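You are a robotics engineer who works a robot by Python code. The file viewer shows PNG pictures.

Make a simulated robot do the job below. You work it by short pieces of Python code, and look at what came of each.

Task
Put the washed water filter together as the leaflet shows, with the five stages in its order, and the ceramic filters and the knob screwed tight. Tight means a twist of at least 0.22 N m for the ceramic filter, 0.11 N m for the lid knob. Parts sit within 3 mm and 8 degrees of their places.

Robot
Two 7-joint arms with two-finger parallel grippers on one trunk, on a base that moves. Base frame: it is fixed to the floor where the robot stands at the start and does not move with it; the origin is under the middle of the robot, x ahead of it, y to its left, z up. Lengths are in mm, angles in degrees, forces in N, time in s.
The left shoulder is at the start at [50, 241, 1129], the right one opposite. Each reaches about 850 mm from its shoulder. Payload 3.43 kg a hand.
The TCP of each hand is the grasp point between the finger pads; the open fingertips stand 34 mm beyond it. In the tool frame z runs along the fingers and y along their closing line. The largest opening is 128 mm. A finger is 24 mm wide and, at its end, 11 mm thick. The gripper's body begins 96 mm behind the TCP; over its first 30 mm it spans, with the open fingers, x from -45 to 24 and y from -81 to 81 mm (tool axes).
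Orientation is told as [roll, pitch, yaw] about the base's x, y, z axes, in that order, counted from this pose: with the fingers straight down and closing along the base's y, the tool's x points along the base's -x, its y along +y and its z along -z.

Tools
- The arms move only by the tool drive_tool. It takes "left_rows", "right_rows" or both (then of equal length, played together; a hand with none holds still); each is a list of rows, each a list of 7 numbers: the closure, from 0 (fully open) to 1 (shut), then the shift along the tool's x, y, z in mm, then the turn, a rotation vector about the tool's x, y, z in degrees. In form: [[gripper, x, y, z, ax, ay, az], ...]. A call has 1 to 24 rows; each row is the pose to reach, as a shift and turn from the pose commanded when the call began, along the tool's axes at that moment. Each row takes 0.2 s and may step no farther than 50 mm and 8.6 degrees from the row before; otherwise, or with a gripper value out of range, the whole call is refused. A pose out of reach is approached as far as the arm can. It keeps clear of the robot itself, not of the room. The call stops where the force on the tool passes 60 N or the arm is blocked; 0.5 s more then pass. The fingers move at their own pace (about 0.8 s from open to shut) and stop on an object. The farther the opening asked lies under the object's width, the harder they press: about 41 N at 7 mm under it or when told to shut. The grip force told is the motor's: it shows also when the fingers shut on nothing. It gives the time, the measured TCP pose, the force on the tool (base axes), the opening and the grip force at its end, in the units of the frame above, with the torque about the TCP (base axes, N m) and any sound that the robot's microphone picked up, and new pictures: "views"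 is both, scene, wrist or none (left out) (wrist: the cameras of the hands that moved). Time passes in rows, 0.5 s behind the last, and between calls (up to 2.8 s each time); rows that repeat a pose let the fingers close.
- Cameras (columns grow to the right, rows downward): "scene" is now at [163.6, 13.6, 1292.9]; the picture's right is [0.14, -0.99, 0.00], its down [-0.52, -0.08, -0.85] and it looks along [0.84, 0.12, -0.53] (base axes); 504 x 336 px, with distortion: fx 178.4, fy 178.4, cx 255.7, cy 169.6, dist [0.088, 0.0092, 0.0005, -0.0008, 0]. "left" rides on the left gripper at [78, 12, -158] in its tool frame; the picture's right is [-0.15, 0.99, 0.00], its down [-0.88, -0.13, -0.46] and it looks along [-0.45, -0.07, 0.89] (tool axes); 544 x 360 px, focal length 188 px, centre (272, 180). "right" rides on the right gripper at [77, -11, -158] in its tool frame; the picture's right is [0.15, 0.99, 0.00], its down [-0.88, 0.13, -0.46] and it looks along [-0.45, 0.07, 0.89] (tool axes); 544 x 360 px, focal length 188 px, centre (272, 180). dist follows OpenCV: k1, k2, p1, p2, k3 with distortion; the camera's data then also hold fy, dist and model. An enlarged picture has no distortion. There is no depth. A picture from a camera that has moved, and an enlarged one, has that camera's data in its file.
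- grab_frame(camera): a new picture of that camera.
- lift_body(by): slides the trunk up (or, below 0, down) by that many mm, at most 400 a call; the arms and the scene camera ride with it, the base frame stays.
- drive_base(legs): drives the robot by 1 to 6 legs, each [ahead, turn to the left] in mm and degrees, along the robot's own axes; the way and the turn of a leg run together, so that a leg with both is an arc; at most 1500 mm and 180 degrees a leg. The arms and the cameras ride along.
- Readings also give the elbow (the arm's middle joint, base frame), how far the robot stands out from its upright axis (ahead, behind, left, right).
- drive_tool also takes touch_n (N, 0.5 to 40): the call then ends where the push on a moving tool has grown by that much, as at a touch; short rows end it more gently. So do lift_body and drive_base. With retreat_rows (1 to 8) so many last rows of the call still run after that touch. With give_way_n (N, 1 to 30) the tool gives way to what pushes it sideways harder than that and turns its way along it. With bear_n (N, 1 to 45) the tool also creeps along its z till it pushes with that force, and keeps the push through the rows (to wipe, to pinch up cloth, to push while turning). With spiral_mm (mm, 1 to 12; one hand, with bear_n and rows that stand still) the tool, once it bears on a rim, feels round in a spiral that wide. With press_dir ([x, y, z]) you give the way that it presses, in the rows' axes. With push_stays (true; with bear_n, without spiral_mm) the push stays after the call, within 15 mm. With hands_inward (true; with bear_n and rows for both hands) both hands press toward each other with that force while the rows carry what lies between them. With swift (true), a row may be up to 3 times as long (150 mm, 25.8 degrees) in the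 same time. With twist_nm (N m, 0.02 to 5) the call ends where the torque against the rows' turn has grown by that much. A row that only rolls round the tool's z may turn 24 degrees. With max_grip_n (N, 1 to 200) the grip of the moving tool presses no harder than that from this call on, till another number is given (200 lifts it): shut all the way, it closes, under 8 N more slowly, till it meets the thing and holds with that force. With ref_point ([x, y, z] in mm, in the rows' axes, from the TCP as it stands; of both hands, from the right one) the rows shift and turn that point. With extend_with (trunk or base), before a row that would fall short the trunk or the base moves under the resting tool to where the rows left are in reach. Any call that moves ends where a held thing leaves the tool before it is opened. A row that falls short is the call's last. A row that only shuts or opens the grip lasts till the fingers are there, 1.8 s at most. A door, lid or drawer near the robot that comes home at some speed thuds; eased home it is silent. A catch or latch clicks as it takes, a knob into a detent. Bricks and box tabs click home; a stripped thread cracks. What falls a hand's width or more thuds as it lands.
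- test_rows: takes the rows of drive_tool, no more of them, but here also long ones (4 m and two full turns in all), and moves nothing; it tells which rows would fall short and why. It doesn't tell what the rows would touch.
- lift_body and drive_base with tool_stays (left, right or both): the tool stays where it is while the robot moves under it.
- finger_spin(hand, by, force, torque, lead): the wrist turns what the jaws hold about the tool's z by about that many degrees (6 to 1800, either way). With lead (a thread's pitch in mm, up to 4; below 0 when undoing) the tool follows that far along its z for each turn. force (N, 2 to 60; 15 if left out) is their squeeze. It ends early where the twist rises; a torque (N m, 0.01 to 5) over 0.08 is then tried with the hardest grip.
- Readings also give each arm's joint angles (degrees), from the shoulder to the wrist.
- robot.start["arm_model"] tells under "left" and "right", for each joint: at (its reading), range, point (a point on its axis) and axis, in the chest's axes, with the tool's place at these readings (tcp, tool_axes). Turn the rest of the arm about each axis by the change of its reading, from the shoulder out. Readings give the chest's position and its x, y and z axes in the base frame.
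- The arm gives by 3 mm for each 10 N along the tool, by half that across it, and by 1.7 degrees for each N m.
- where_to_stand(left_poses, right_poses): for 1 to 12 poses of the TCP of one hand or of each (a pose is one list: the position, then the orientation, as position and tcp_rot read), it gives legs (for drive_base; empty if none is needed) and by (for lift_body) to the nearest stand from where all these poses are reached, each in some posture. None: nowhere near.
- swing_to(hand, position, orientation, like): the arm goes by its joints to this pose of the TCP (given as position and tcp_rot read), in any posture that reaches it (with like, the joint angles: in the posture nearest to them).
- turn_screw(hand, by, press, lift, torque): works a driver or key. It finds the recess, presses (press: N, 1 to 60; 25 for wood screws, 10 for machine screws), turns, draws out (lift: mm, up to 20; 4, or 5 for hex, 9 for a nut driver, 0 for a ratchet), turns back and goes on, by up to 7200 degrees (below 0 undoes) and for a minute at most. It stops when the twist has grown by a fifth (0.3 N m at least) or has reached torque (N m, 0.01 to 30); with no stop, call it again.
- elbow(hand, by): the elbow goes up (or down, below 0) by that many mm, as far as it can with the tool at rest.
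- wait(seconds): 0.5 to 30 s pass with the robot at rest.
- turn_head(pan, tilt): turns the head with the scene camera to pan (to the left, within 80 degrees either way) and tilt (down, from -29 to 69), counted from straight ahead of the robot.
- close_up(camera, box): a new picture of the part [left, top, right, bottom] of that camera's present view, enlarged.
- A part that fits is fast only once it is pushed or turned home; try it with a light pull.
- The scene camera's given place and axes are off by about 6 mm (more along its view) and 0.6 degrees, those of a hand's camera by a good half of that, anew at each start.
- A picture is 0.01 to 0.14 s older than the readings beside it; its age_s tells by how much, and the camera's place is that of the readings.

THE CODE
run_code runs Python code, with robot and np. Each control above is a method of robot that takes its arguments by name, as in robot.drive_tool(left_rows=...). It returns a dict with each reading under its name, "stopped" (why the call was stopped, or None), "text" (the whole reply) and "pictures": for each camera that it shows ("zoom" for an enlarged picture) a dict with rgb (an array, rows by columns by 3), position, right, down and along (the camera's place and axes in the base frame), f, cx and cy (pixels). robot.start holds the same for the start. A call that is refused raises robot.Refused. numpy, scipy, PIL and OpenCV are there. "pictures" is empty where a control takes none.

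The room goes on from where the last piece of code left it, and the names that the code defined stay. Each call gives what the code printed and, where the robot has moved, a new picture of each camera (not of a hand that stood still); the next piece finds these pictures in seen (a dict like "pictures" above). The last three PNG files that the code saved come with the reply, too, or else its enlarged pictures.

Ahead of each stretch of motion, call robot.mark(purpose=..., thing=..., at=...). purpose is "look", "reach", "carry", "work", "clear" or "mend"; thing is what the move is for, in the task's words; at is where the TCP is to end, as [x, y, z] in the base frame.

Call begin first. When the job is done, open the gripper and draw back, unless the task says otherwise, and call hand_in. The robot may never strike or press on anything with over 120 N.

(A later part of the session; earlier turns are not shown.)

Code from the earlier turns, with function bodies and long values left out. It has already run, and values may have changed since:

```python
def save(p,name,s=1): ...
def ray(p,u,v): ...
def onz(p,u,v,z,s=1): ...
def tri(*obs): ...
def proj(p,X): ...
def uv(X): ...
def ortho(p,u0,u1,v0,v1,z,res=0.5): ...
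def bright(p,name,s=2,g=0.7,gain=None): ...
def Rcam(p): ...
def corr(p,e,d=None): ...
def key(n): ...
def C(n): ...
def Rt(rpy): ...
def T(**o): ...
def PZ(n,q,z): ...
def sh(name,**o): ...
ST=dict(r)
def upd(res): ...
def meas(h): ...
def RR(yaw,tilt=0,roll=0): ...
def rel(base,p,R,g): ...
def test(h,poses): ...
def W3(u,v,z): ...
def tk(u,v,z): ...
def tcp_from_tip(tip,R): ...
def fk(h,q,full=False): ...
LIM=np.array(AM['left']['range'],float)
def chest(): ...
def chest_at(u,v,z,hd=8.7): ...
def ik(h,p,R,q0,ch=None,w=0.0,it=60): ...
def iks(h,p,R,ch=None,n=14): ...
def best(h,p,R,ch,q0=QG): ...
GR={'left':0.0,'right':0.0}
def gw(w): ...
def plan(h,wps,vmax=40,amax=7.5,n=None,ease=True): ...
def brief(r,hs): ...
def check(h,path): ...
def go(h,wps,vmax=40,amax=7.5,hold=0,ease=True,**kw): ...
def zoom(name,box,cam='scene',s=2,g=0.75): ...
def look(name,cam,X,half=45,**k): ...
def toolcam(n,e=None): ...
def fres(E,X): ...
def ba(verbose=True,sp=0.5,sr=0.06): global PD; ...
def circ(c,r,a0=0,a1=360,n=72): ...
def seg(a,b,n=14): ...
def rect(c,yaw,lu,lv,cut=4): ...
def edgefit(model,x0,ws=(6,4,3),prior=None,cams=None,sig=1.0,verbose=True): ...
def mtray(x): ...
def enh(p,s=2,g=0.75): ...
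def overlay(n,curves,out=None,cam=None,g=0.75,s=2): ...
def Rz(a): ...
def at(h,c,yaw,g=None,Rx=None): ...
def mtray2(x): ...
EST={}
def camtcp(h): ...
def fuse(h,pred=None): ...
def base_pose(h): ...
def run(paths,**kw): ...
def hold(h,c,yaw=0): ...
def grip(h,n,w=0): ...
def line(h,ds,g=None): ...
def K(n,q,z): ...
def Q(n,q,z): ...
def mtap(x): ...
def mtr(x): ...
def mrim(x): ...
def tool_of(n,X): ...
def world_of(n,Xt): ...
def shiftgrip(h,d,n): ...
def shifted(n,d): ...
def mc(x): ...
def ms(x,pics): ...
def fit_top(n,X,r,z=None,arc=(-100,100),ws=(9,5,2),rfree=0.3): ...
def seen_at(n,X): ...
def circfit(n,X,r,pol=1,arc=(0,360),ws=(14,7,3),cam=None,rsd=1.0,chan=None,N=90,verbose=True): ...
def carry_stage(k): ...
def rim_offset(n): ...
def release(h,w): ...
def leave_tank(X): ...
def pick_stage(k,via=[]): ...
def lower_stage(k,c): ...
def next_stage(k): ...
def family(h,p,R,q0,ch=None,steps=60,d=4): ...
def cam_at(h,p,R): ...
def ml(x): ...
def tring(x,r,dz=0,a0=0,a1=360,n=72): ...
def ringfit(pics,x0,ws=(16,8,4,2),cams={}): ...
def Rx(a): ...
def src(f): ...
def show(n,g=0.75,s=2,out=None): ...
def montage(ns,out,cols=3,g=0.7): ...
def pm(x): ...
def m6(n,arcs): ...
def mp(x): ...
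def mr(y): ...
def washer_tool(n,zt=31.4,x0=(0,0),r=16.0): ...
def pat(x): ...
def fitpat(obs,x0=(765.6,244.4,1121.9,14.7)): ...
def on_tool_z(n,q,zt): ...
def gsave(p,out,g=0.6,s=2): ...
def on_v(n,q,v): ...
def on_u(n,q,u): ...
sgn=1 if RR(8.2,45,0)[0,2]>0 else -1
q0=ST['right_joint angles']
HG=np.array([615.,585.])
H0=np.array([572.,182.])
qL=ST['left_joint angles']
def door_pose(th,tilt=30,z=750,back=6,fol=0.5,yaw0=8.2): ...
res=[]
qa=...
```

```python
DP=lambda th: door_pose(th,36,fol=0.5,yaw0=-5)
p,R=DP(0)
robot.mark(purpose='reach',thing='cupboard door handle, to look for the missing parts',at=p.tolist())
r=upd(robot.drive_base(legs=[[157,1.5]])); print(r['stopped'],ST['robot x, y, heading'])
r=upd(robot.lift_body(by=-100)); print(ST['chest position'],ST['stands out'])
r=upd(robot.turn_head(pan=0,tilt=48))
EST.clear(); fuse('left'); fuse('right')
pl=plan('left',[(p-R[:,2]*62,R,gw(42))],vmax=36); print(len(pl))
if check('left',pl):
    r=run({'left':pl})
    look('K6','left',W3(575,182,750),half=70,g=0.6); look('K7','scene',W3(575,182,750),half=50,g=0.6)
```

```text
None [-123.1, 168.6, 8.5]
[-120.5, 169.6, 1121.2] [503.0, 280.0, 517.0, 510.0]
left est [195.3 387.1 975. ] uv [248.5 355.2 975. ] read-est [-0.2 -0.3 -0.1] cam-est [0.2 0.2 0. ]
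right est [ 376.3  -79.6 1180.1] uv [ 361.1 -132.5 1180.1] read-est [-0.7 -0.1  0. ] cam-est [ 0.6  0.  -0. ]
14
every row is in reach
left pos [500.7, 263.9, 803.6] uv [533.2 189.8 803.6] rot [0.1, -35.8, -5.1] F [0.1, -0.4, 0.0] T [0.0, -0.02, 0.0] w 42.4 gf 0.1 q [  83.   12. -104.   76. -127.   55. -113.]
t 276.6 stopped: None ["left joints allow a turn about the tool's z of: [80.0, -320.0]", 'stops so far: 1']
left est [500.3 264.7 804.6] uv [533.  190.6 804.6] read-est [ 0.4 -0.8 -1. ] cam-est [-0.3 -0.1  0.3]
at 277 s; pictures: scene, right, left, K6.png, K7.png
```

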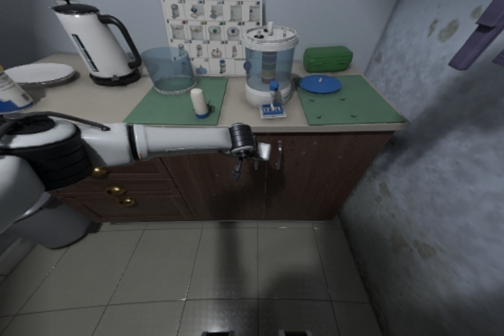

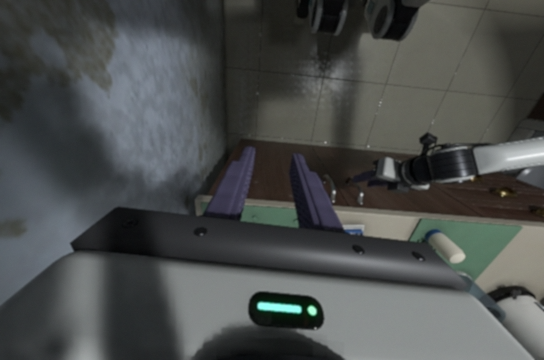

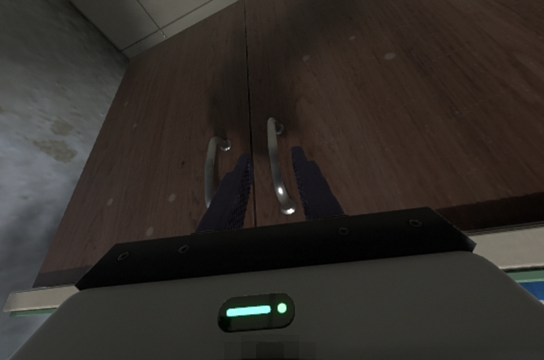

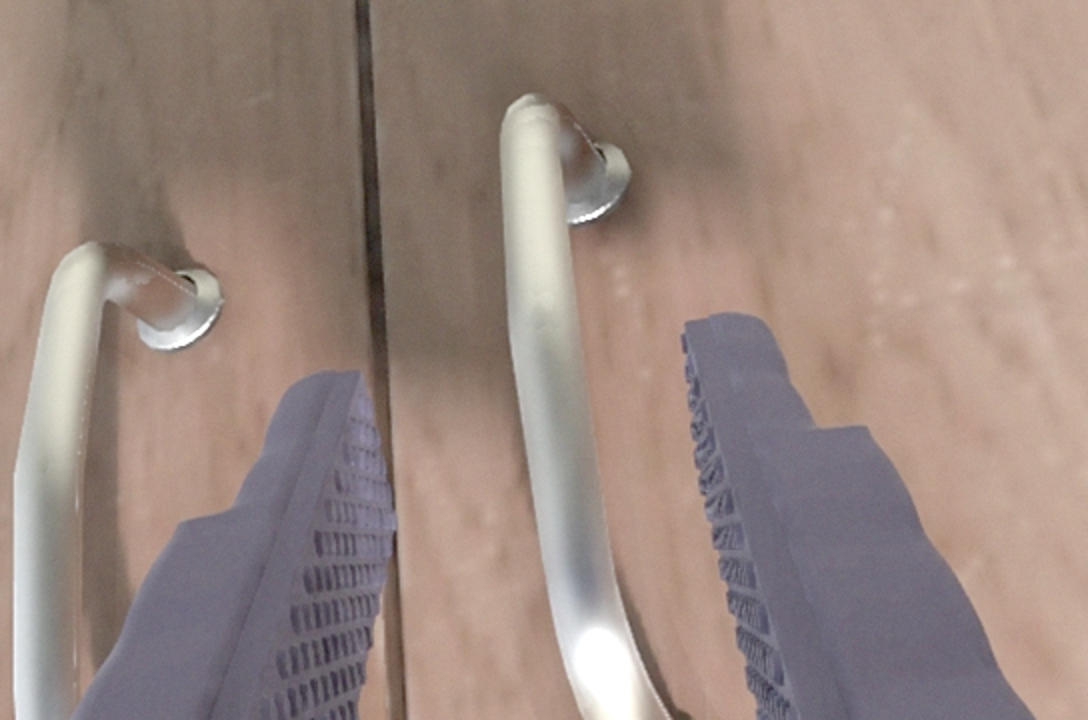

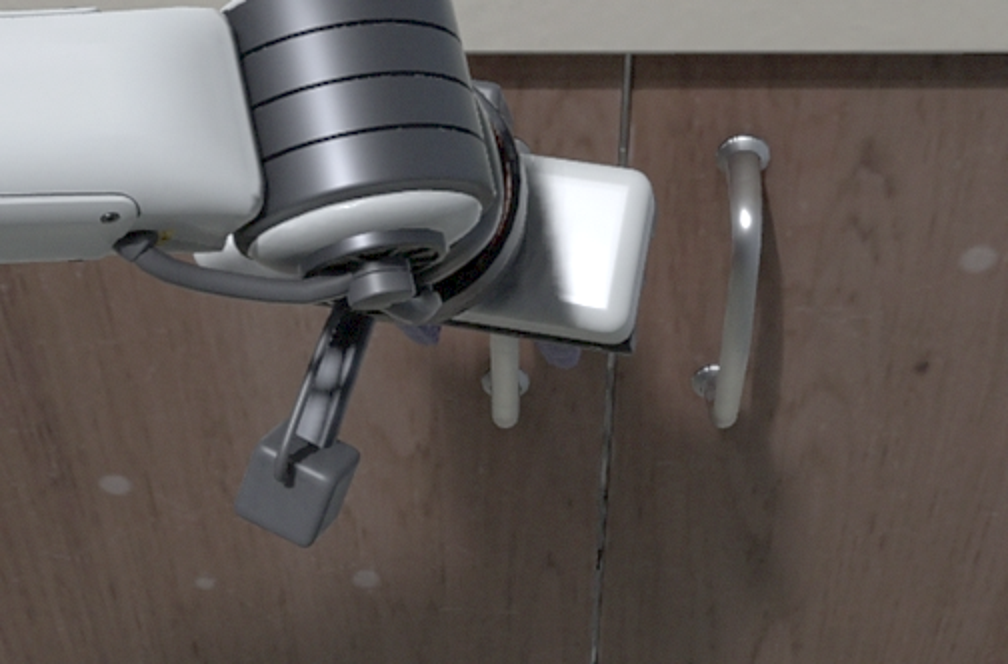

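```python
b=sh('rosette',K6=(593,183),K7=(505,382)); vv=uv(b)[1]
m=on_v('K6',(545,320),vv); print(m, on_u('K6',(545,320),571))
p,R=DP(0)
if abs(vv-182)<5:
    tgt=p+W3(0,vv-182,0)-W3(0,0,0)
    r=go('left',[(tgt,R,gw(40))],vmax=16,touch_n=None) if False else go('left',[(tgt,R,gw(40))],vmax=16)
    r=grip('left',30)
    look('K6','left',W3(575,182,750),half=70,g=0.6)
```

```text
rosette [593.9 269.2 668.2] uv [626.2 181.7 668.2] [1.3, 1.3]
[578.86 181.7  739.01] [571.   183.95 745.19]
left pos [534.9, 262.1, 753.7] uv [566.8 183.1 753.7] rot [-0.5, -36.1, -4.7] F [0.2, -0.6, 0.4] T [0.04, -0.01, -0.01] w 40.7 gf 0.0 q [  77.    5. -105.   59. -126.   46. -120.]
t 278.3 stopped: None ["left joints allow a turn about the tool's z of: [60.0, -320.0]", 'stops so far: 1']
left est [535.7 261.9 754.8] uv [567.5 182.8 754.8] read-est [-0.8  0.2 -1.1] cam-est [-0.8  0.1  0.8]
left pos [534.5, 261.8, 753.8] uv [566.4 182.9 753.8] rot [-0.4, -36.1, -4.6] F [0.0, 1.9, 0.6] T [-0.01, 0.07, -0.03] w 11.8 gf 26.7 q [  77.    5. -105.   59. -126.   46. -119.]
t 279.8 stopped: None ["left joints allow a turn about the tool's z of: [60.0, -320.0]", 'stops so far: 1']
at 280 s; pictures: scene, left, K6.png
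```

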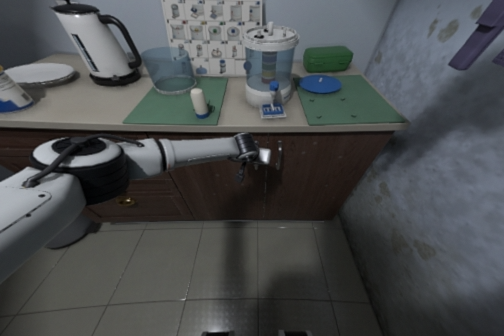

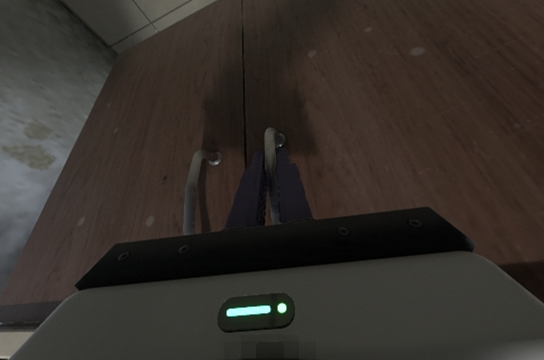

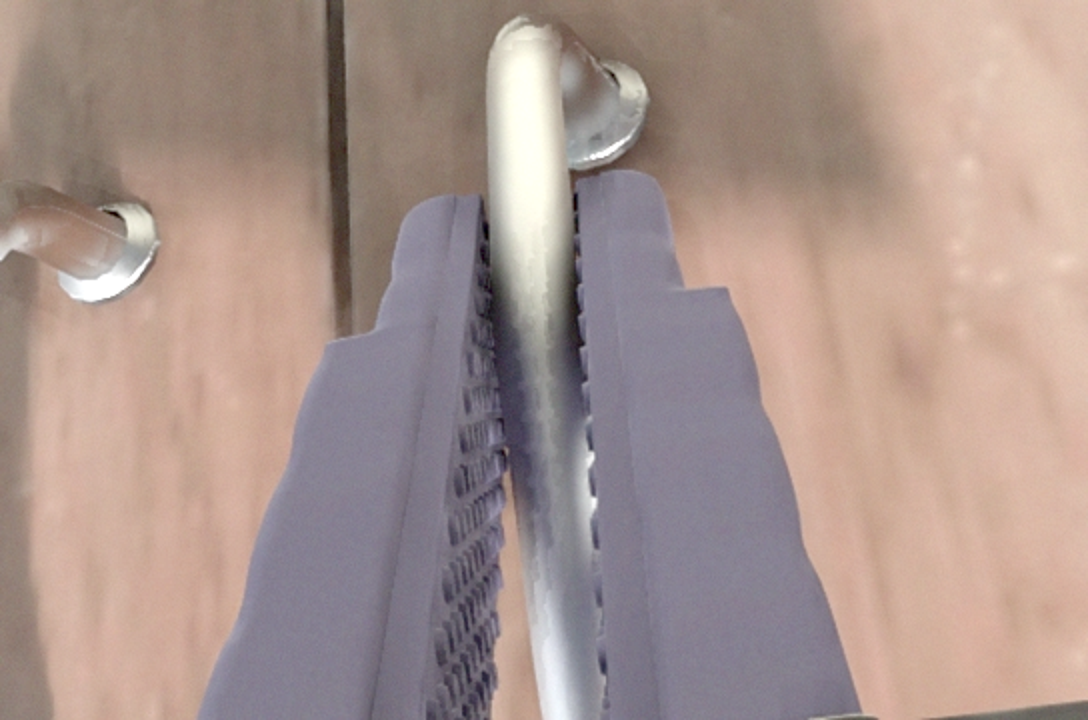

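```python
p0,R0=EST['left']; p0=p0.copy(); D0=DP(0)[0]
path=[(p0+DP(th)[0]-D0,R0,GR['left']) for th in (0.3,0.6,0.9,1.2,1.5,1.9,2.4,3,3.6,4.2)]
robot.mark(purpose='work',thing='cupboard door, to look for the missing parts',at=path[-1][0].tolist())
r=run({'left':path},touch_n=16)
print(EST['left'][0]-p0)
look('K6','left',W3(575,182,750),half=110,g=0.6)
```

```text
left pos [507.5, 262.9, 755.0] uv [539.8 187.8 755. ] rot [-0.4, -36.3, -4.7] F [5.1, 1.1, 0.0] T [-0.09, 0.0, -0.09] w 11.7 gf 25.9 q [  78.   10. -106.   69. -131.   49. -112.]
t 282.2 stopped: None ["left joints allow a turn about the tool's z of: [80.0, -310.0]", 'stops so far: 1']
left est [506.9 262.3 754.9] uv [539.2 187.3 754.9] read-est [0.6 0.6 0.1] cam-est [ 0.9 -0.1  0.1]
[-28.71   0.39   0.14]
at 282 s; pictures: scene, left, K6.png
```

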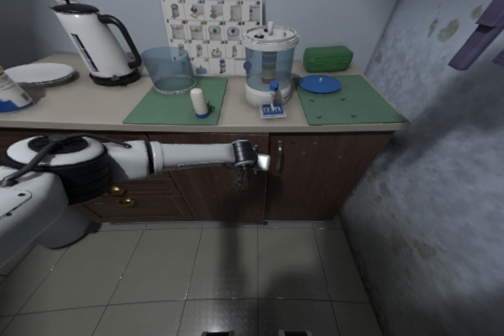

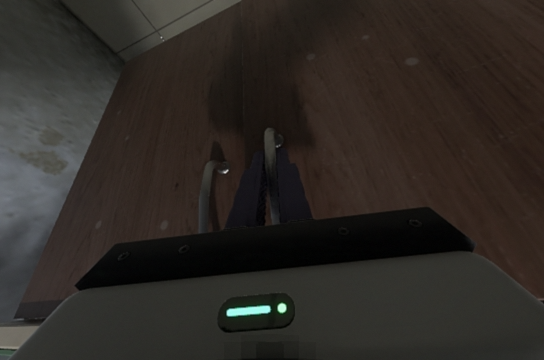

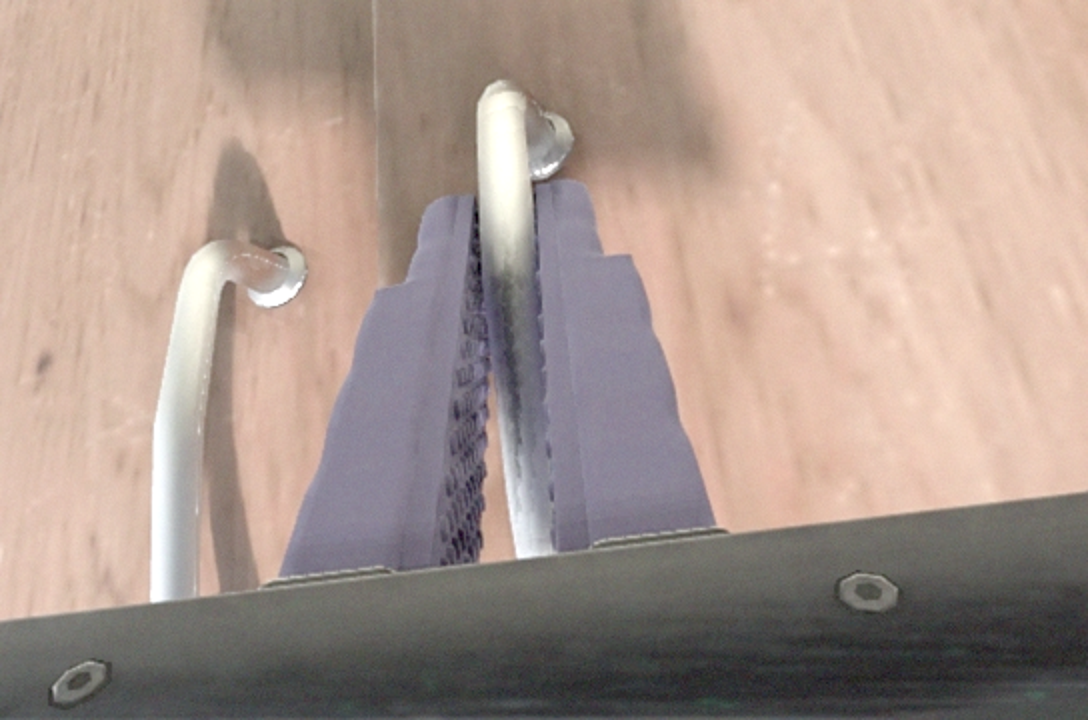

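```python
HG=np.array([620.,582.]); H0=np.array([574.,183.])
p0,R0=EST['left']; p0=p0.copy(); D4=DP(4.1)[0]
ths=[5,7,10,13.5,17.5,21.5,25.5,29.5,33.5,37.5,41.5,45,48,50.5,52]
path=[(p0+DP(th)[0]-D4,Rz(-0.5*(th-4.1))@R0,GR['left']) for th in ths]
if check('left',path):
    robot.mark(purpose='work',thing='cupboard door, to look for the missing parts',at=path[-1][0].tolist())
    r=run({'left':path},give_way_n=5)
    print(EST['left'][0]-path[-1][0])
    zoom('K7',[150,110,370,257],g=0.5)
    gsave(robot.grab_frame(camera='right')['pictures']['right'],'right.png',g=0.5)
    gsave(robot.grab_frame(camera='left')['pictures']['left'],'left.png',g=0.5)
```

```text
every row is in reach
left off by [-3.  -1.1 -0.8]
left pos [212.4, 407.7, 754.1] uv [268.4 373.2 754.1] rot [0.2, -36.5, -29.5] F [-2.4, -1.7, -4.8] T [0.04, -0.15, -0.07] w 11.8 gf 26.6 q [  79.   69. -124.  135. -162.   39. -119.]
t 285.7 stopped: None ["left joints allow a turn about the tool's z of: [60.0, -360.0]", 'stops so far: 1']
left est [212.8 407.4 755.1] uv [268.7 372.9 755.1] read-est [-0.4  0.3 -1. ] cam-est [ 0.3 -0.2  0.7]
[-2.63 -1.37  0.12]
at 286 s; pictures: scene, left, K7.png, right.png, left.png
```

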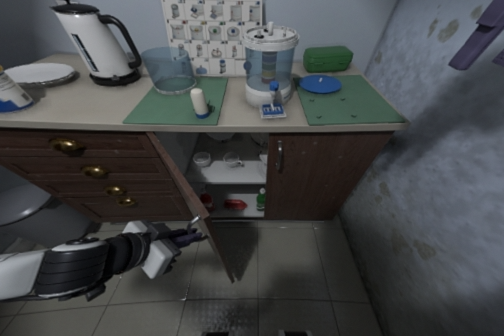

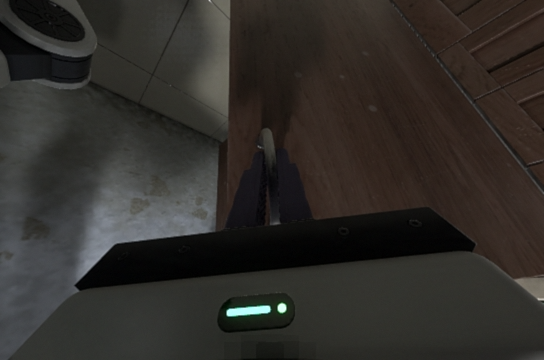

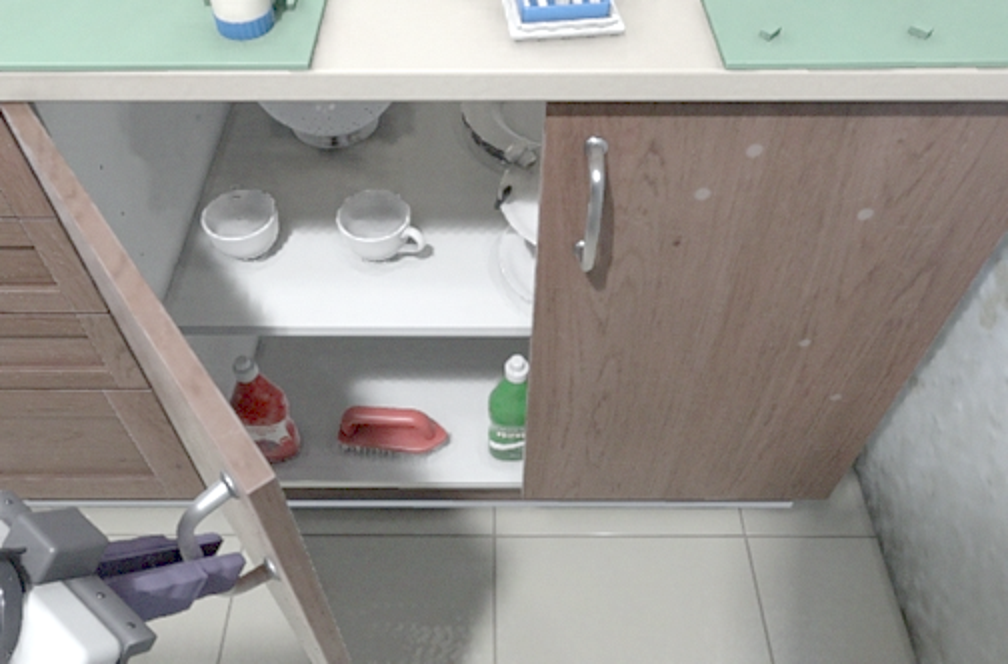

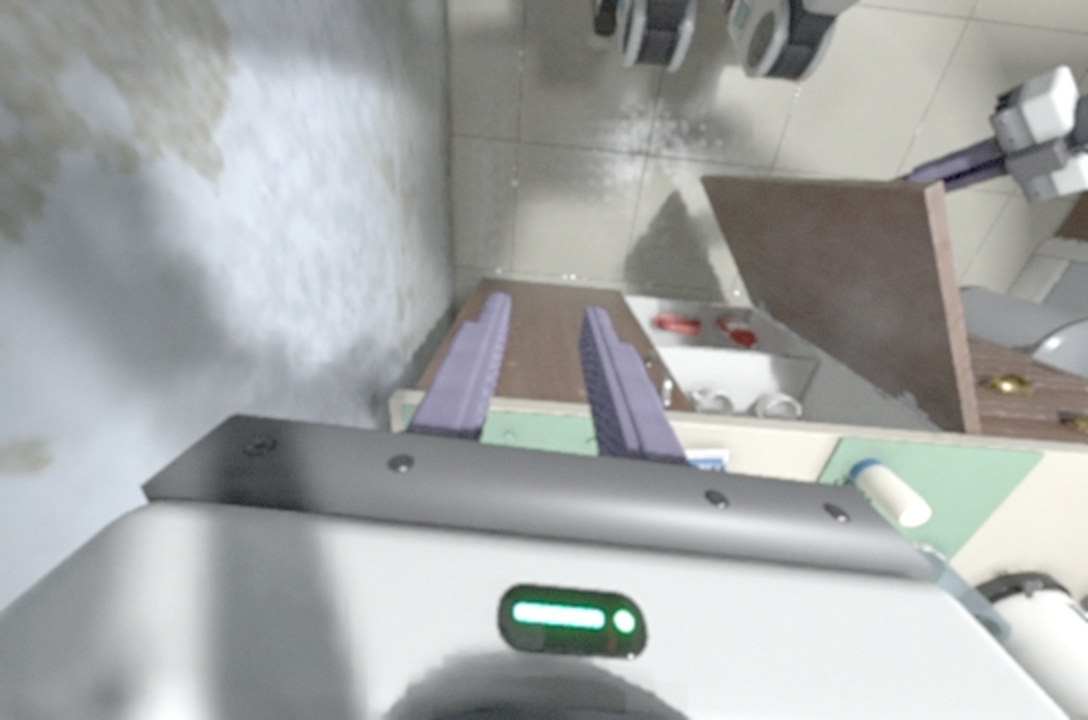

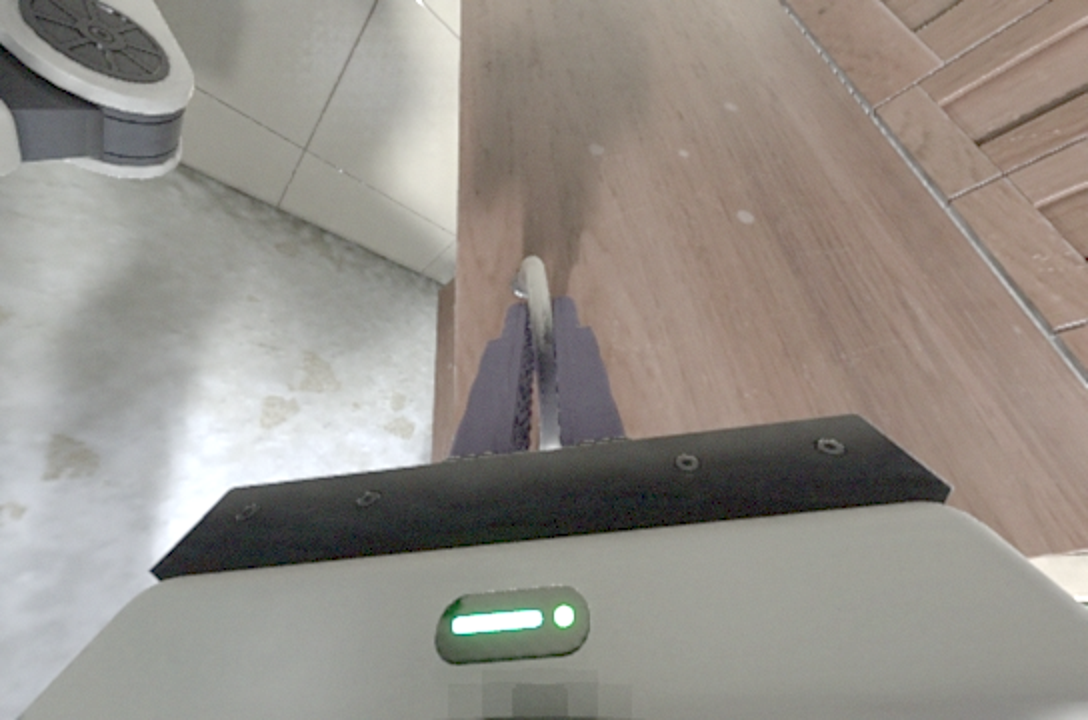

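```python
zoom('K8',[185,128,275,188],g=0.55); zoom('K9',[185,175,275,225],g=0.55); zoom('K10',[305,135,445,228],'right',g=0.55)
```

```text
at 286 s; pictures: K8.png, K9.png, K10.png
```

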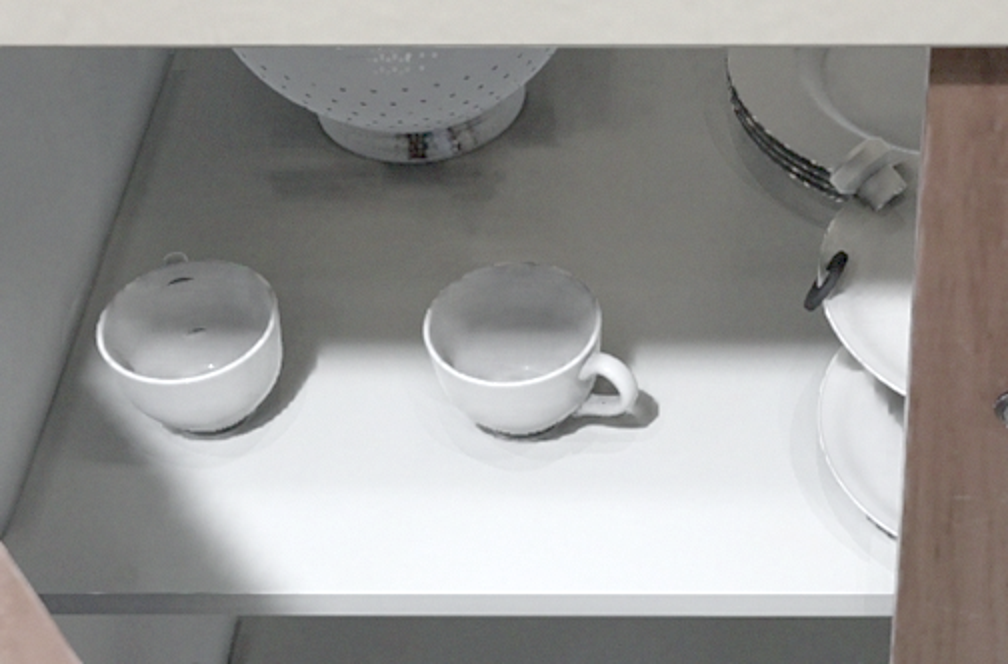

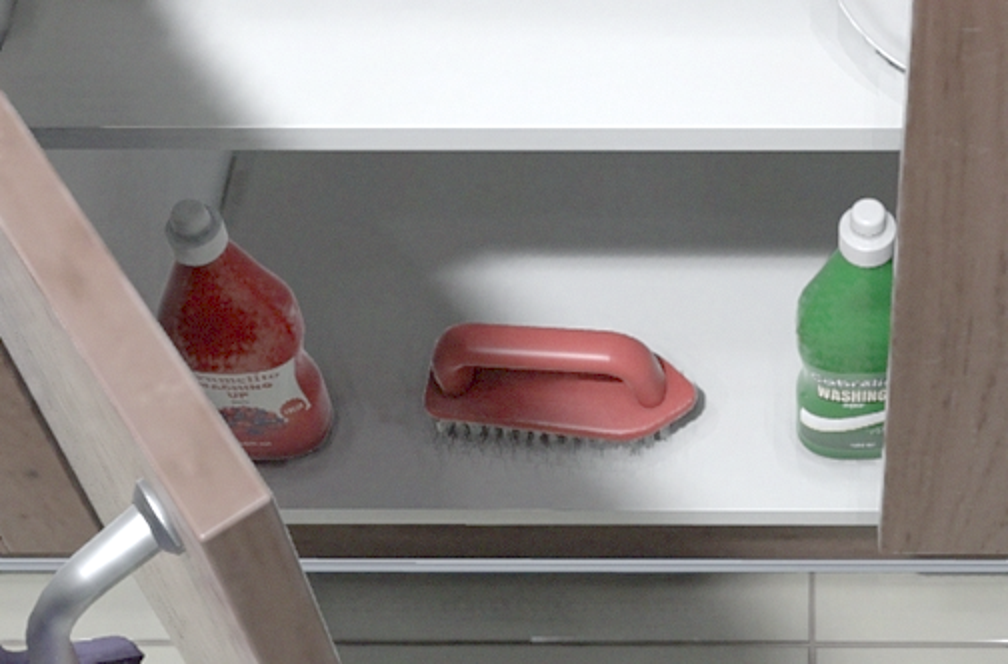

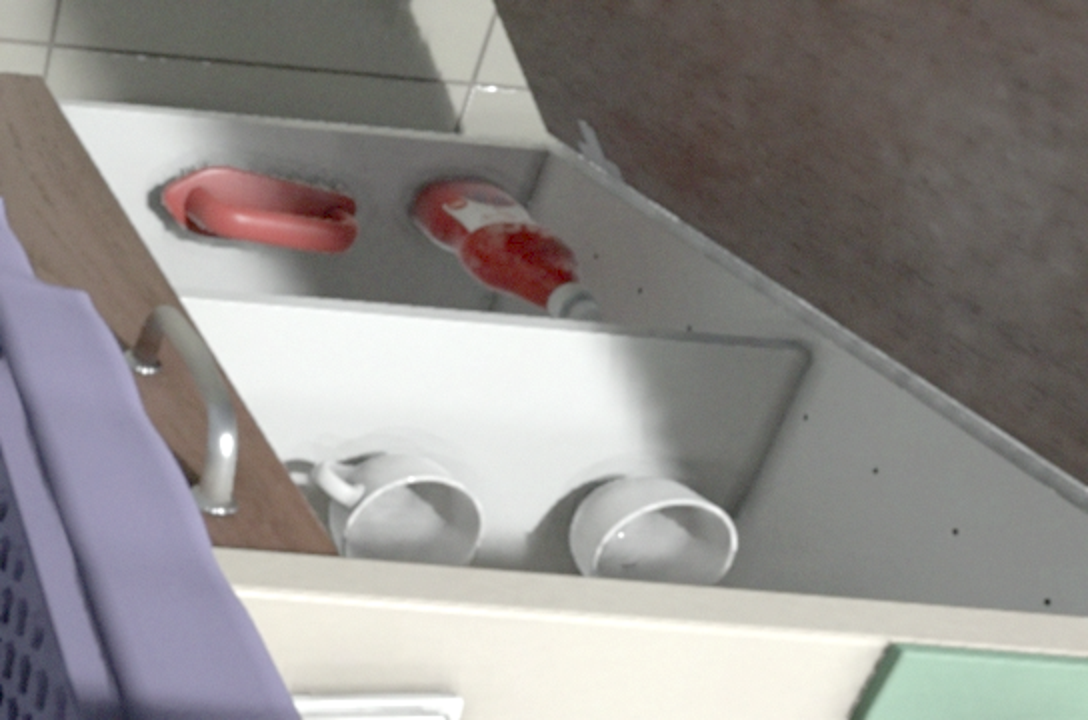

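```python
zoom('K11',[246,130,282,166],g=0.55); zoom('K12',[252,135,272,160],g=0.55)
```

```text
at 286 s; pictures: K11.png, K12.png
```

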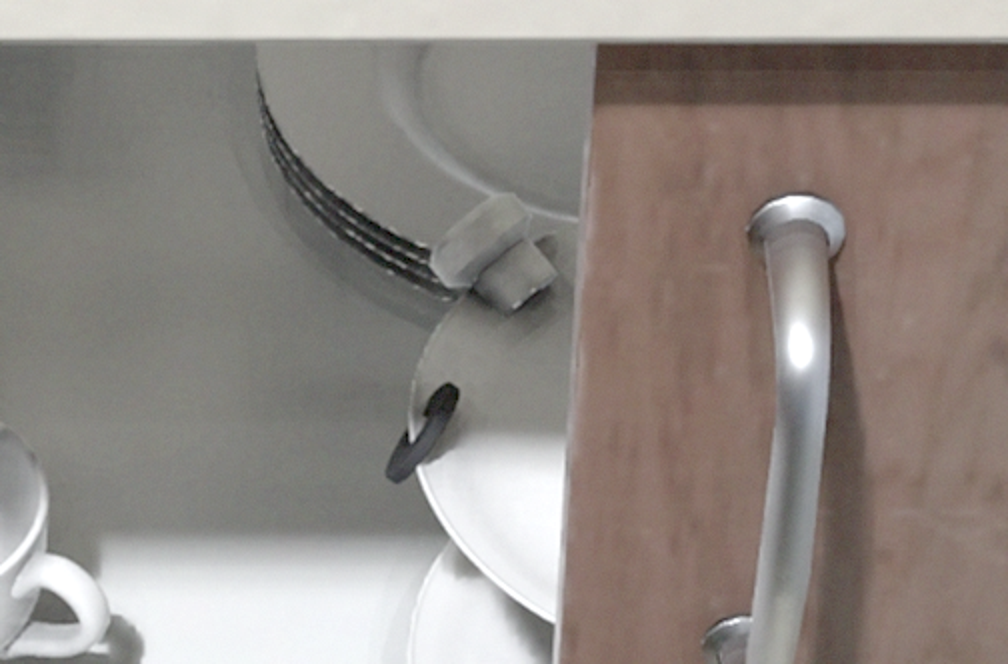

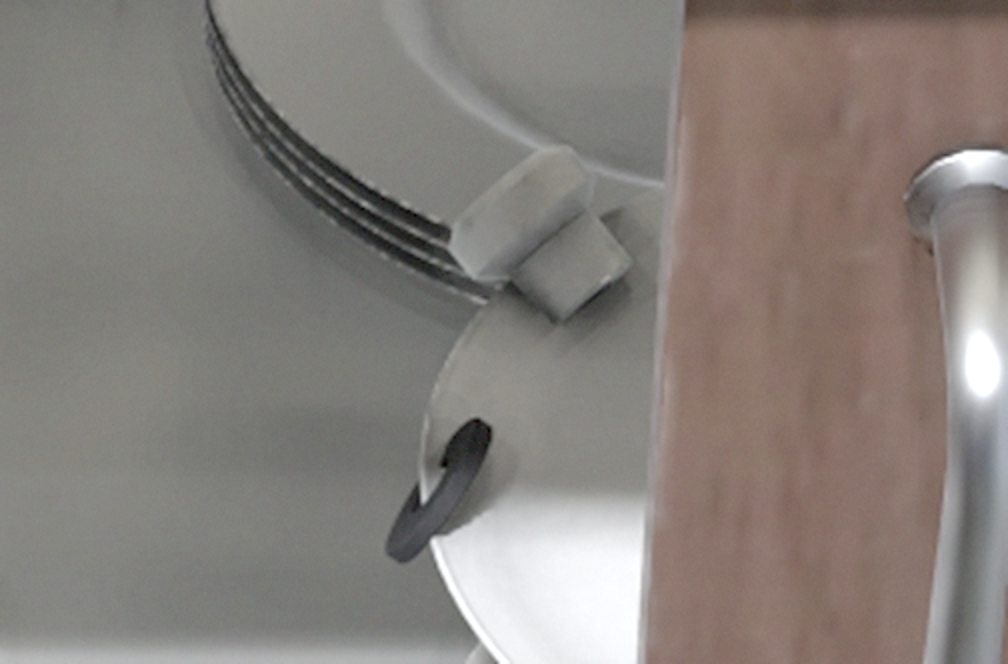

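```python
p0,R0=EST['left']; p0=p0.copy(); D52=DP(52.3)[0]
ths=[53.5,56,60,64.5,69,73.5,78,82,86,89,91,92]
for fol in (0.5,0.8):
    path=[(p0+door_pose(th,36,fol=0,yaw0=-30-fol*(th-52.3))[0]-door_pose(52.3,36,fol=0,yaw0=-30)[0],Rz(-fol*(th-52.3))@R0,GR['left']) for th in ths]
    print(fol,uv(path[-1][0])); check('left',path)
    q=np.array(ST['left_joint angles'],float)
    for pp,RRr,_ in path: q,e,m,el=ik('left',pp,RRr,q,w=0.05)
    print(q.round(),e,m,uv(el))
# right door
def rdoor(th,tilt,fol,yaw0,z=750,back=6):
    HGr=np.array([620.,-314.]); H0r=np.array([574.,87.])
    c,s=np.cos(np.radians(th)),np.sin(np.radians(th)); d=H0r-HGr; d=np.array([c*d[0]-s*d[1],s*d[0]+c*d[1]]); p=HGr+d
    R=RR(yaw0+fol*th,tilt,0); return W3(p[0],p[1],z)-R[:,2]*back,R
print([uv(rdoor(t,36,0,8)[0]).round().tolist() for t in (0,30,60,80,90)])
print(ST['robot x, y, heading'],uv([*ST['robot x, y, heading'][:2],0]),ST['right_elbow'],uv(ST['right_elbow']),ST['stands out'])
```

```text
0.5 [216.3 641.2 755.1]
every row is in reach
[ -35.  118.  -38.  101. -151.  -37. -150.] 0.0005240802275172827 12.962330087563629 [  46.   705.3 1224.7]
0.8 [217.  641.6 755.1]
every row is in reach
[ 154.  131. -147.   94.  -89.   90. -172.] 491.7698352367189 0.0 [-114.6  667.6  940.9]
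[[570.0, 87.0, 755.0], [376.0, 10.0, 755.0], [246.0, -153.0, 755.0], [214.0, -290.0, 755.0], [216.0, -360.0, 755.0]]
[-125.6, 165.7, 8.1] [-100.7  181.9    0. ] [151.2, -237.2, 1295.0] [ 115.8 -256.3 1295. ] [504.0, 280.0, 592.0, 511.0]
at 286 s; pictures: scene
```

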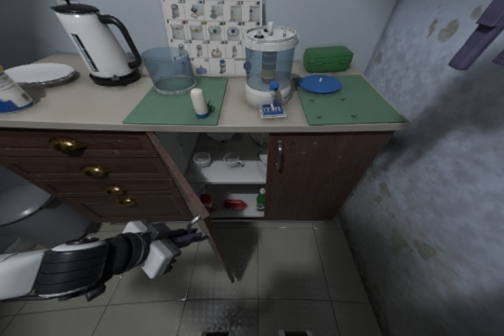

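```python
def lpath(fol,dt,ths=ths):
    out=[]
    for th in ths:
        s=(th-52.3)/(92-52.3)
        pp=p0+door_pose(th,36+dt*s,fol=0,yaw0=-30-fol*(th-52.3))[0]-door_pose(52.3,36,fol=0,yaw0=-30)[0]
        out.append((pp,RR(-29.5-fol*(th-52.3),36.5+dt*s,0),GR['left']))
    return out
for fol in (0.3,0.5,0.7):
  for dt in (0,-8,-14):
    for w_ in (0.0,0.02):
        q=np.array(ST['left_joint angles'],float);E=[];M=[]
        for pp,RRr,_ in lpath(fol,dt): q,e,m,el=ik('left',pp,RRr,q,w=w_);E.append(e);M.append(m)
        print(fol,dt,w_,q.round(),round(max(E),1),round(min(M)),uv(el).round())
```

```text
0.3 0 0.0 [ -38.  122.  -40.  105. -133.  -36. -159.] 6.2 0 [  61.  696. 1234.]
0.3 0 0.02 [ -29.  117.  -42.  105. -145.  -32. -150.] 0.0 0 [  33.  708. 1228.]
0.3 -8 0.0 [ -42.  131.  -38.  109. -126.  -31. -160.] 10.6 0 [  98.  669. 1254.]
0.3 -8 0.02 [ -34.  124.  -38.  109. -144.  -25. -147.] 0.7 0 [  59.  690. 1249.]
0.3 -14 0.0 [ -46.  138.  -36.  111. -120.  -29. -161.] 61.3 0 [ 126.  643. 1266.]
0.3 -14 0.02 [ -37.  129.  -35.  111. -142.  -21. -144.] 38.5 0 [  83.  673. 1263.]
0.5 0 0.0 [ 147.  133. -142.  100.  -90.   82. -172.] 437.3 0 [-142.  660.  944.]
0.5 0 0.02 [ 146.  133. -142.  100.  -90.   82. -172.] 437.3 0 [-143.  661.  945.]
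0.5 -8 0.0 [ 138.  123. -144.  105.  -90.   74. -172.] 394.8 0 [-139.  692.  993.]
0.5 -8 0.02 [ -38.  126.  -36.  105. -148.  -30. -148.] 39.0 0 [  74.  685. 1248.]
0.5 -14 0.0 [ 128.  114. -143.  108.  -90.   67. -172.] 358.2 0 [-125.  714. 1039.]
0.5 -14 0.02 [ 127.  114. -143.  108.  -90.   66. -172.] 358.2 0 [-124.  714. 1041.]
0.7 0 0.0 [ 152.  132. -145.   96.  -90.   89. -172.] 473.3 0 [-123.  664.  939.]
0.7 0 0.02 [ 152.  132. -145.   96.  -90.   88. -172.] 473.3 0 [-123.  664.  940.]
0.7 -8 0.0 [ 144.  123. -147.  102.  -90.   80. -172.] 438.4 0 [-125.  690.  982.]
0.7 -8 0.02 [ 144.  123. -147.  102.  -90.   80. -172.] 438.5 0 [-125.  691.  983.]
0.7 -14 0.0 [ 136.  115. -147.  106.  -90.   73. -172.] 404.7 0 [-116.  711. 1024.]
0.7 -14 0.02 [ 135.  115. -147.  106.  -90.   72. -172.] 402.3 0 [-116.  712. 1026.]
at 286 s; pictures: none, as the robot has not moved
```

```python
sh('shelf front-left top corner',K8=(20,595),K10=(808,352))
sh('cup2 rim centre',K8=(513,322),K10=(412,522))
sh('cup1 rim centre',K8=(187,322),K10=(665,545))
sh('right door lower handle rosette',K7=(581,252),K10=(143,364))
for u_ in (640,650): print('shelf edge',on_u('K8',(500,595),u_).round(),'top of opening',on_u('K8',(500,45),578).round())
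for z in (480,520,560,600):
    print(z,'washer',uv(PZ('K12',(440,490),z)).round(),'knob',uv(PZ('K12',(540,235),z)).round())
c=C('K12'); print(c['f'],uv(c['position']))
# sizes: washer long axis, knob head
for nm,a_,b_,L in (('washer',(398,560),(482,420),32.5),):
    d=np.hypot(a_[0]-b_[0],a_[1]-b_[1])/2; print(nm,'range if seen full',c['f']*L/d)
```

```text
shelf front-left top corner [556.8 631.5 531.8] uv [641.2 545.6 531.8] [4.2, 4.2]
cup2 rim centre [707.2 418.8 583.9] uv [759.7 313.7 583.9] [3.5, 3.5]
cup1 rim centre [686.6 578.5 584.4] uv [762.1 474.7 584.4] [2.5, 2.5]
right door lower handle rosette [595.4 176.  676.2] uv [614.4  89.3 676.2] [1.0, 1.0]
shelf edge [640. 318. 525.] top of opening [578. 272. 886.]
shelf edge [650. 320. 512.] top of opening [578. 272. 886.]
480 washer [904. 158. 480.] knob [998. 131. 480.]
520 washer [861. 159. 520.] knob [950. 133. 520.]
560 washer [818. 160. 560.] knob [903. 136. 560.]
600 washer [775. 162. 600.] knob [855. 139. 600.]
2373.7 [  62.2  182.6 1264.9]
washer range if seen full 945.0215161046522
at 286 s; pictures: none, as the robot has not moved
```

```python
zoom('K13',[430,70,510,123],'right',g=0.55); zoom('K14',[190,195,240,235],g=0.55)
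```

```text
at 286 s; pictures: K13.png, K14.png
```

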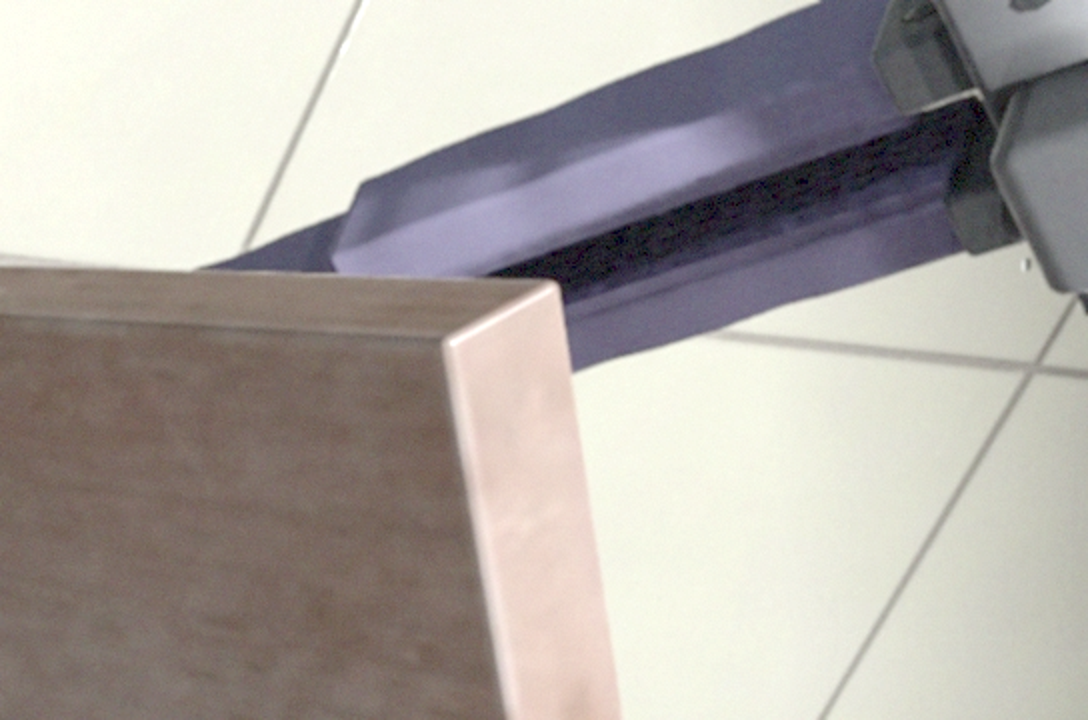

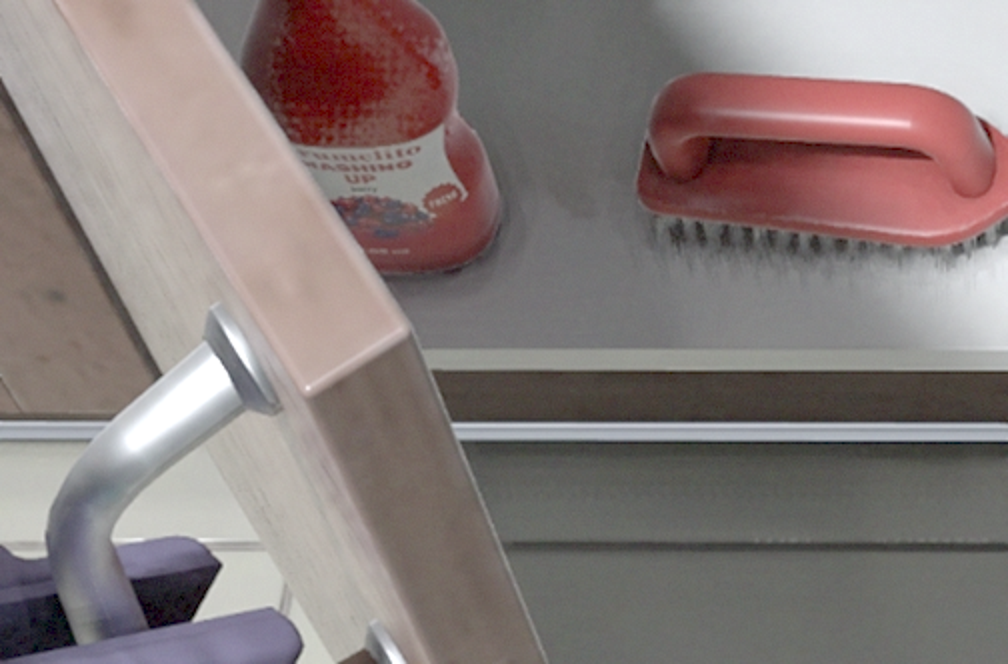

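```python
a=sh('outer corner',K14=(306,393),K13=(556,282)); b=sh('inner corner',K14=(412,330),K13=(446,343))
zt=(a[2]+b[2])/2
print('far end of top edge',uv(PZ('K7',(18,106),zt)),uv(PZ('K14',(128,0),zt)))
A=uv((a+b)/2)[:2]; B=uv(PZ('K7',(18,106),zt))[:2]; d=(A-B)/np.linalg.norm(A-B); print('door angle',np.degrees(np.arctan2(-d[0],-d[1])), 'hinge side end', A-450*d)
```

```text
outer corner [216.9 344.2 865.7] uv [263.8 309.7 865.7] [0.2, 0.2]
inner corner [228.9 332.3 865.6] uv [274.  296.3 865.6] [0.5, 0.5]
far end of top edge [601.3 557.5 865.6] [331.6 350.8 865.6]
door angle 52.56074924784577 hinge side end [626.2  576.56]
at 286 s; pictures: none, as the robot has not moved
```

```python
def lpt(th,rad,off,z):
    """point by the left door: rad along it from the hinge, off toward its inner side"""
    s,c=np.sin(np.radians(th)),np.cos(np.radians(th)); p=np.array([620.,582.])+rad*np.array([-s,-c])+(off+8)*np.array([c,-s]); return W3(p[0],p[1],z)
print(uv(lpt(52.5,340,0,866)),uv(lpt(92,340,0,866)))
p0,R0=EST['left']; p0=p0.copy()
w=[(p0-R0[:,2]*50,R0,gw(38)),(W3(250,398,915),RR(-18,16,0),gw(20)),(lpt(52.5,345,25,932),RR(-2,2,0),gw(3)),(lpt(52.5,345,42,880),RR(0,0,0),gw(2))]
pl=plan('left',w,vmax=36); print(len(pl))
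if check('left',pl):
    robot.mark(purpose='reach',thing='left cupboard door',at=w[-1][0].tolist())
    release('left',38)
    pl=plan('left',w,vmax=36)
    r=run({'left':pl})
    gsave(r['pictures']['left'] if r.get('pictures') and 'left' in r['pictures'] else robot.grab_frame(camera='left')['pictures']['left'],'left.png',g=0.5)
```

```text
[355.1 368.7 866. ] [279.9 585.9 866. ]
13
left hand would fall short: row 4, 5, 6, 7 (row 4: joint 4 at its end (1 is at the shoulder); short by 40.0 mm and 7.0 degrees; another posture of the arm reaches the last pose; with extend_with the robot looks for a place from which the rows are in reach)
at 286 s; pictures: scene
```

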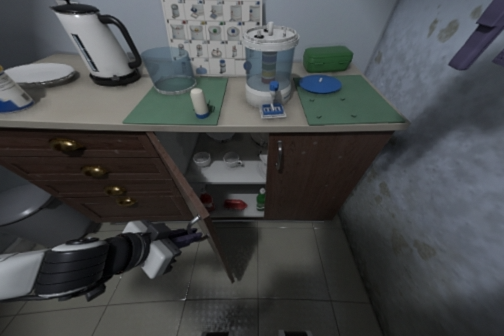

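```python
w=[(W3(264,378,795),RR(-31,24,0),gw(38)),(W3(266,380,865),RR(-28,9,0),gw(38)),(W3(288,376,922),RR(-18,0,0),gw(20)),(lpt(52.5,345,28,928),RR(-4,0,0),gw(3)),(lpt(52.5,345,42,880),RR(0,0,0),gw(2))]
pl=plan('left',w,vmax=32); print(len(pl))
if check('left',pl):
    robot.mark(purpose='reach',thing='left cupboard door',at=w[-1][0].tolist())
    release('left',38)
    pl=plan('left',w,vmax=32)
    r=run({'left':pl})
```

```text
14
every row is in reach
left pos [328.6, 382.7, 881.8] uv [379.8 331.9 881.8] rot [0.2, 0.4, 0.1] F [0.3, 0.8, 0.2] T [-0.02, -0.01, 0.04] w 0.2 gf 31.9 q [ 104.   32. -110.   96.  -79.   77. -128.]
t 290.5 stopped: None ["left joints allow a turn about the tool's z of: [40.0, -310.0]", 'stops so far: 1']
left est [329.  383.2 882.1] uv [380.3 332.3 882.1] read-est [-0.4 -0.5 -0.3] cam-est [0.3 0.4 0.2]
at 291 s; pictures: scene, left
```

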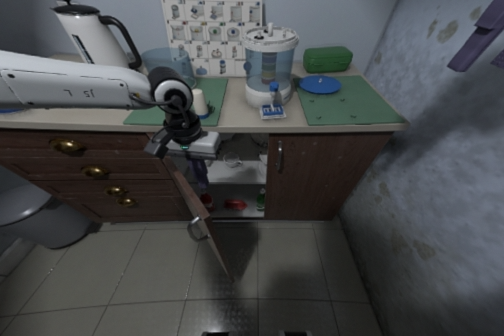

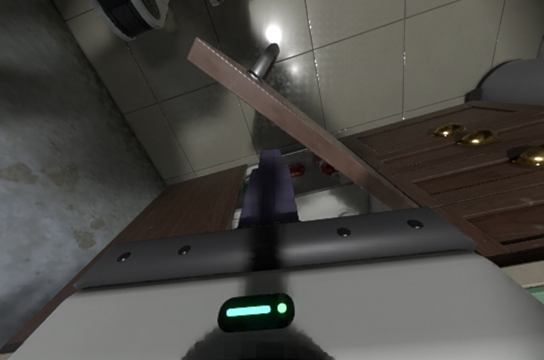

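```python
w=[(lpt(th,345,22,880),RR(y,0,0),None) for th,y in ((54,0),(62,2),(70,4),(78,6),(86.5,8))]
pl=plan('left',w,vmax=20); print(len(pl))
if check('left',pl):
    robot.mark(purpose='work',thing='left cupboard door',at=w[-1][0].tolist())
    r=run({'left':pl})
# right door: posture scan
q0=np.array(ST['right_joint angles'],float); pr,Rr0=EST['right']; res=[]
for tilt in (26,32):
  for fol in (0,0.4):
    for y0 in (8,18,25):
      for z in (750,775):
        q=q0.copy();E=[];M=[];V=[];J=[]
        p,R=rdoor(0,tilt,fol,y0,z)
        seq=[(pr+(p-R[:,2]*60-pr)*s,RR(6+(y0-6)*s,tilt*s,0)) for s in np.linspace(0,1,12)]+[rdoor(th,tilt,fol,y0,z) for th in range(0,31,5)]
        for k,(pp,RRr) in enumerate(seq):
            qn,e,m,el=ik('right',pp,RRr,q,w=0.03); J.append(np.abs(qn-q).max()); q=qn; E.append(e);M.append(m);V.append(uv(el)[1])
        res.append((round(max(E),1),round(min(M)),round(max(J[1:])),round(min(V)),tilt,fol,y0,z,q.round(0).tolist()))
for r_ in sorted(res,key=lambda r:(r[0]>0.5,-r[3]))[:10]: print(r_)
```

```text
15
every row is in reach
left pos [197.7, 566.8, 878.6] uv [276.5 532.8 878.6] rot [-0.4, 0.0, 8.0] F [0.6, -0.1, 0.4] T [0.01, -0.02, 0.0] w 0.2 gf 31.6 q [ 112.   76. -116.  120.  -88.   83. -137.]
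t 293.9 stopped: None ["left joints allow a turn about the tool's z of: [30.0, -300.0]", 'stops so far: 1']
left est [198.5 566.  880.1] uv [277.2 531.9 880.1] read-est [-0.8  0.8 -1.5] cam-est [0.  0.5 1.3]
(np.float64(0.0), 3, 15, -260, 26, 0, 8, 750, [78.0, 44.0, -107.0, 115.0, -137.0, 67.0, -94.0])
(np.float64(0.0), 3, 13, -261, 26, 0, 8, 775, [82.0, 45.0, -107.0, 117.0, -133.0, 69.0, -95.0])
(np.float64(0.0), 3, 15, -263, 32, 0, 8, 750, [76.0, 45.0, -108.0, 118.0, -147.0, 68.0, -89.0])
(np.float64(0.0), 3, 14, -265, 32, 0, 8, 775, [80.0, 46.0, -108.0, 121.0, -143.0, 70.0, -89.0])
(np.float64(0.0), 3, 15, -272, 26, 0, 18, 750, [77.0, 47.0, -105.0, 115.0, -136.0, 62.0, -107.0])
(np.float64(0.0), 3, 15, -273, 26, 0.4, 8, 750, [78.0, 48.0, -106.0, 115.0, -135.0, 60.0, -109.0])
(np.float64(0.0), 3, 14, -275, 26, 0, 18, 775, [81.0, 48.0, -105.0, 118.0, -132.0, 64.0, -108.0])
(np.float64(0.0), 3, 13, -277, 26, 0.4, 8, 775, [81.0, 49.0, -106.0, 118.0, -132.0, 62.0, -110.0])
(np.float64(0.0), 3, 15, -279, 26, 0, 25, 750, [77.0, 49.0, -105.0, 115.0, -134.0, 58.0, -116.0])
(np.float64(0.0), 3, 15, -279, 32, 0, 18, 750, [73.0, 49.0, -105.0, 119.0, -147.0, 61.0, -102.0])
at 294 s; pictures: scene, left
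```

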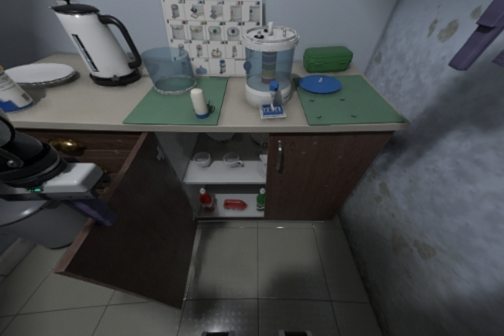

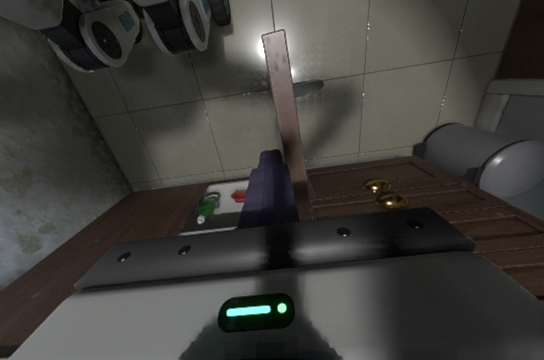

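```python
zoom('K15',[170,170,260,235],'left',g=0.5)
```

```text
at 294 s; pictures: K15.png
```

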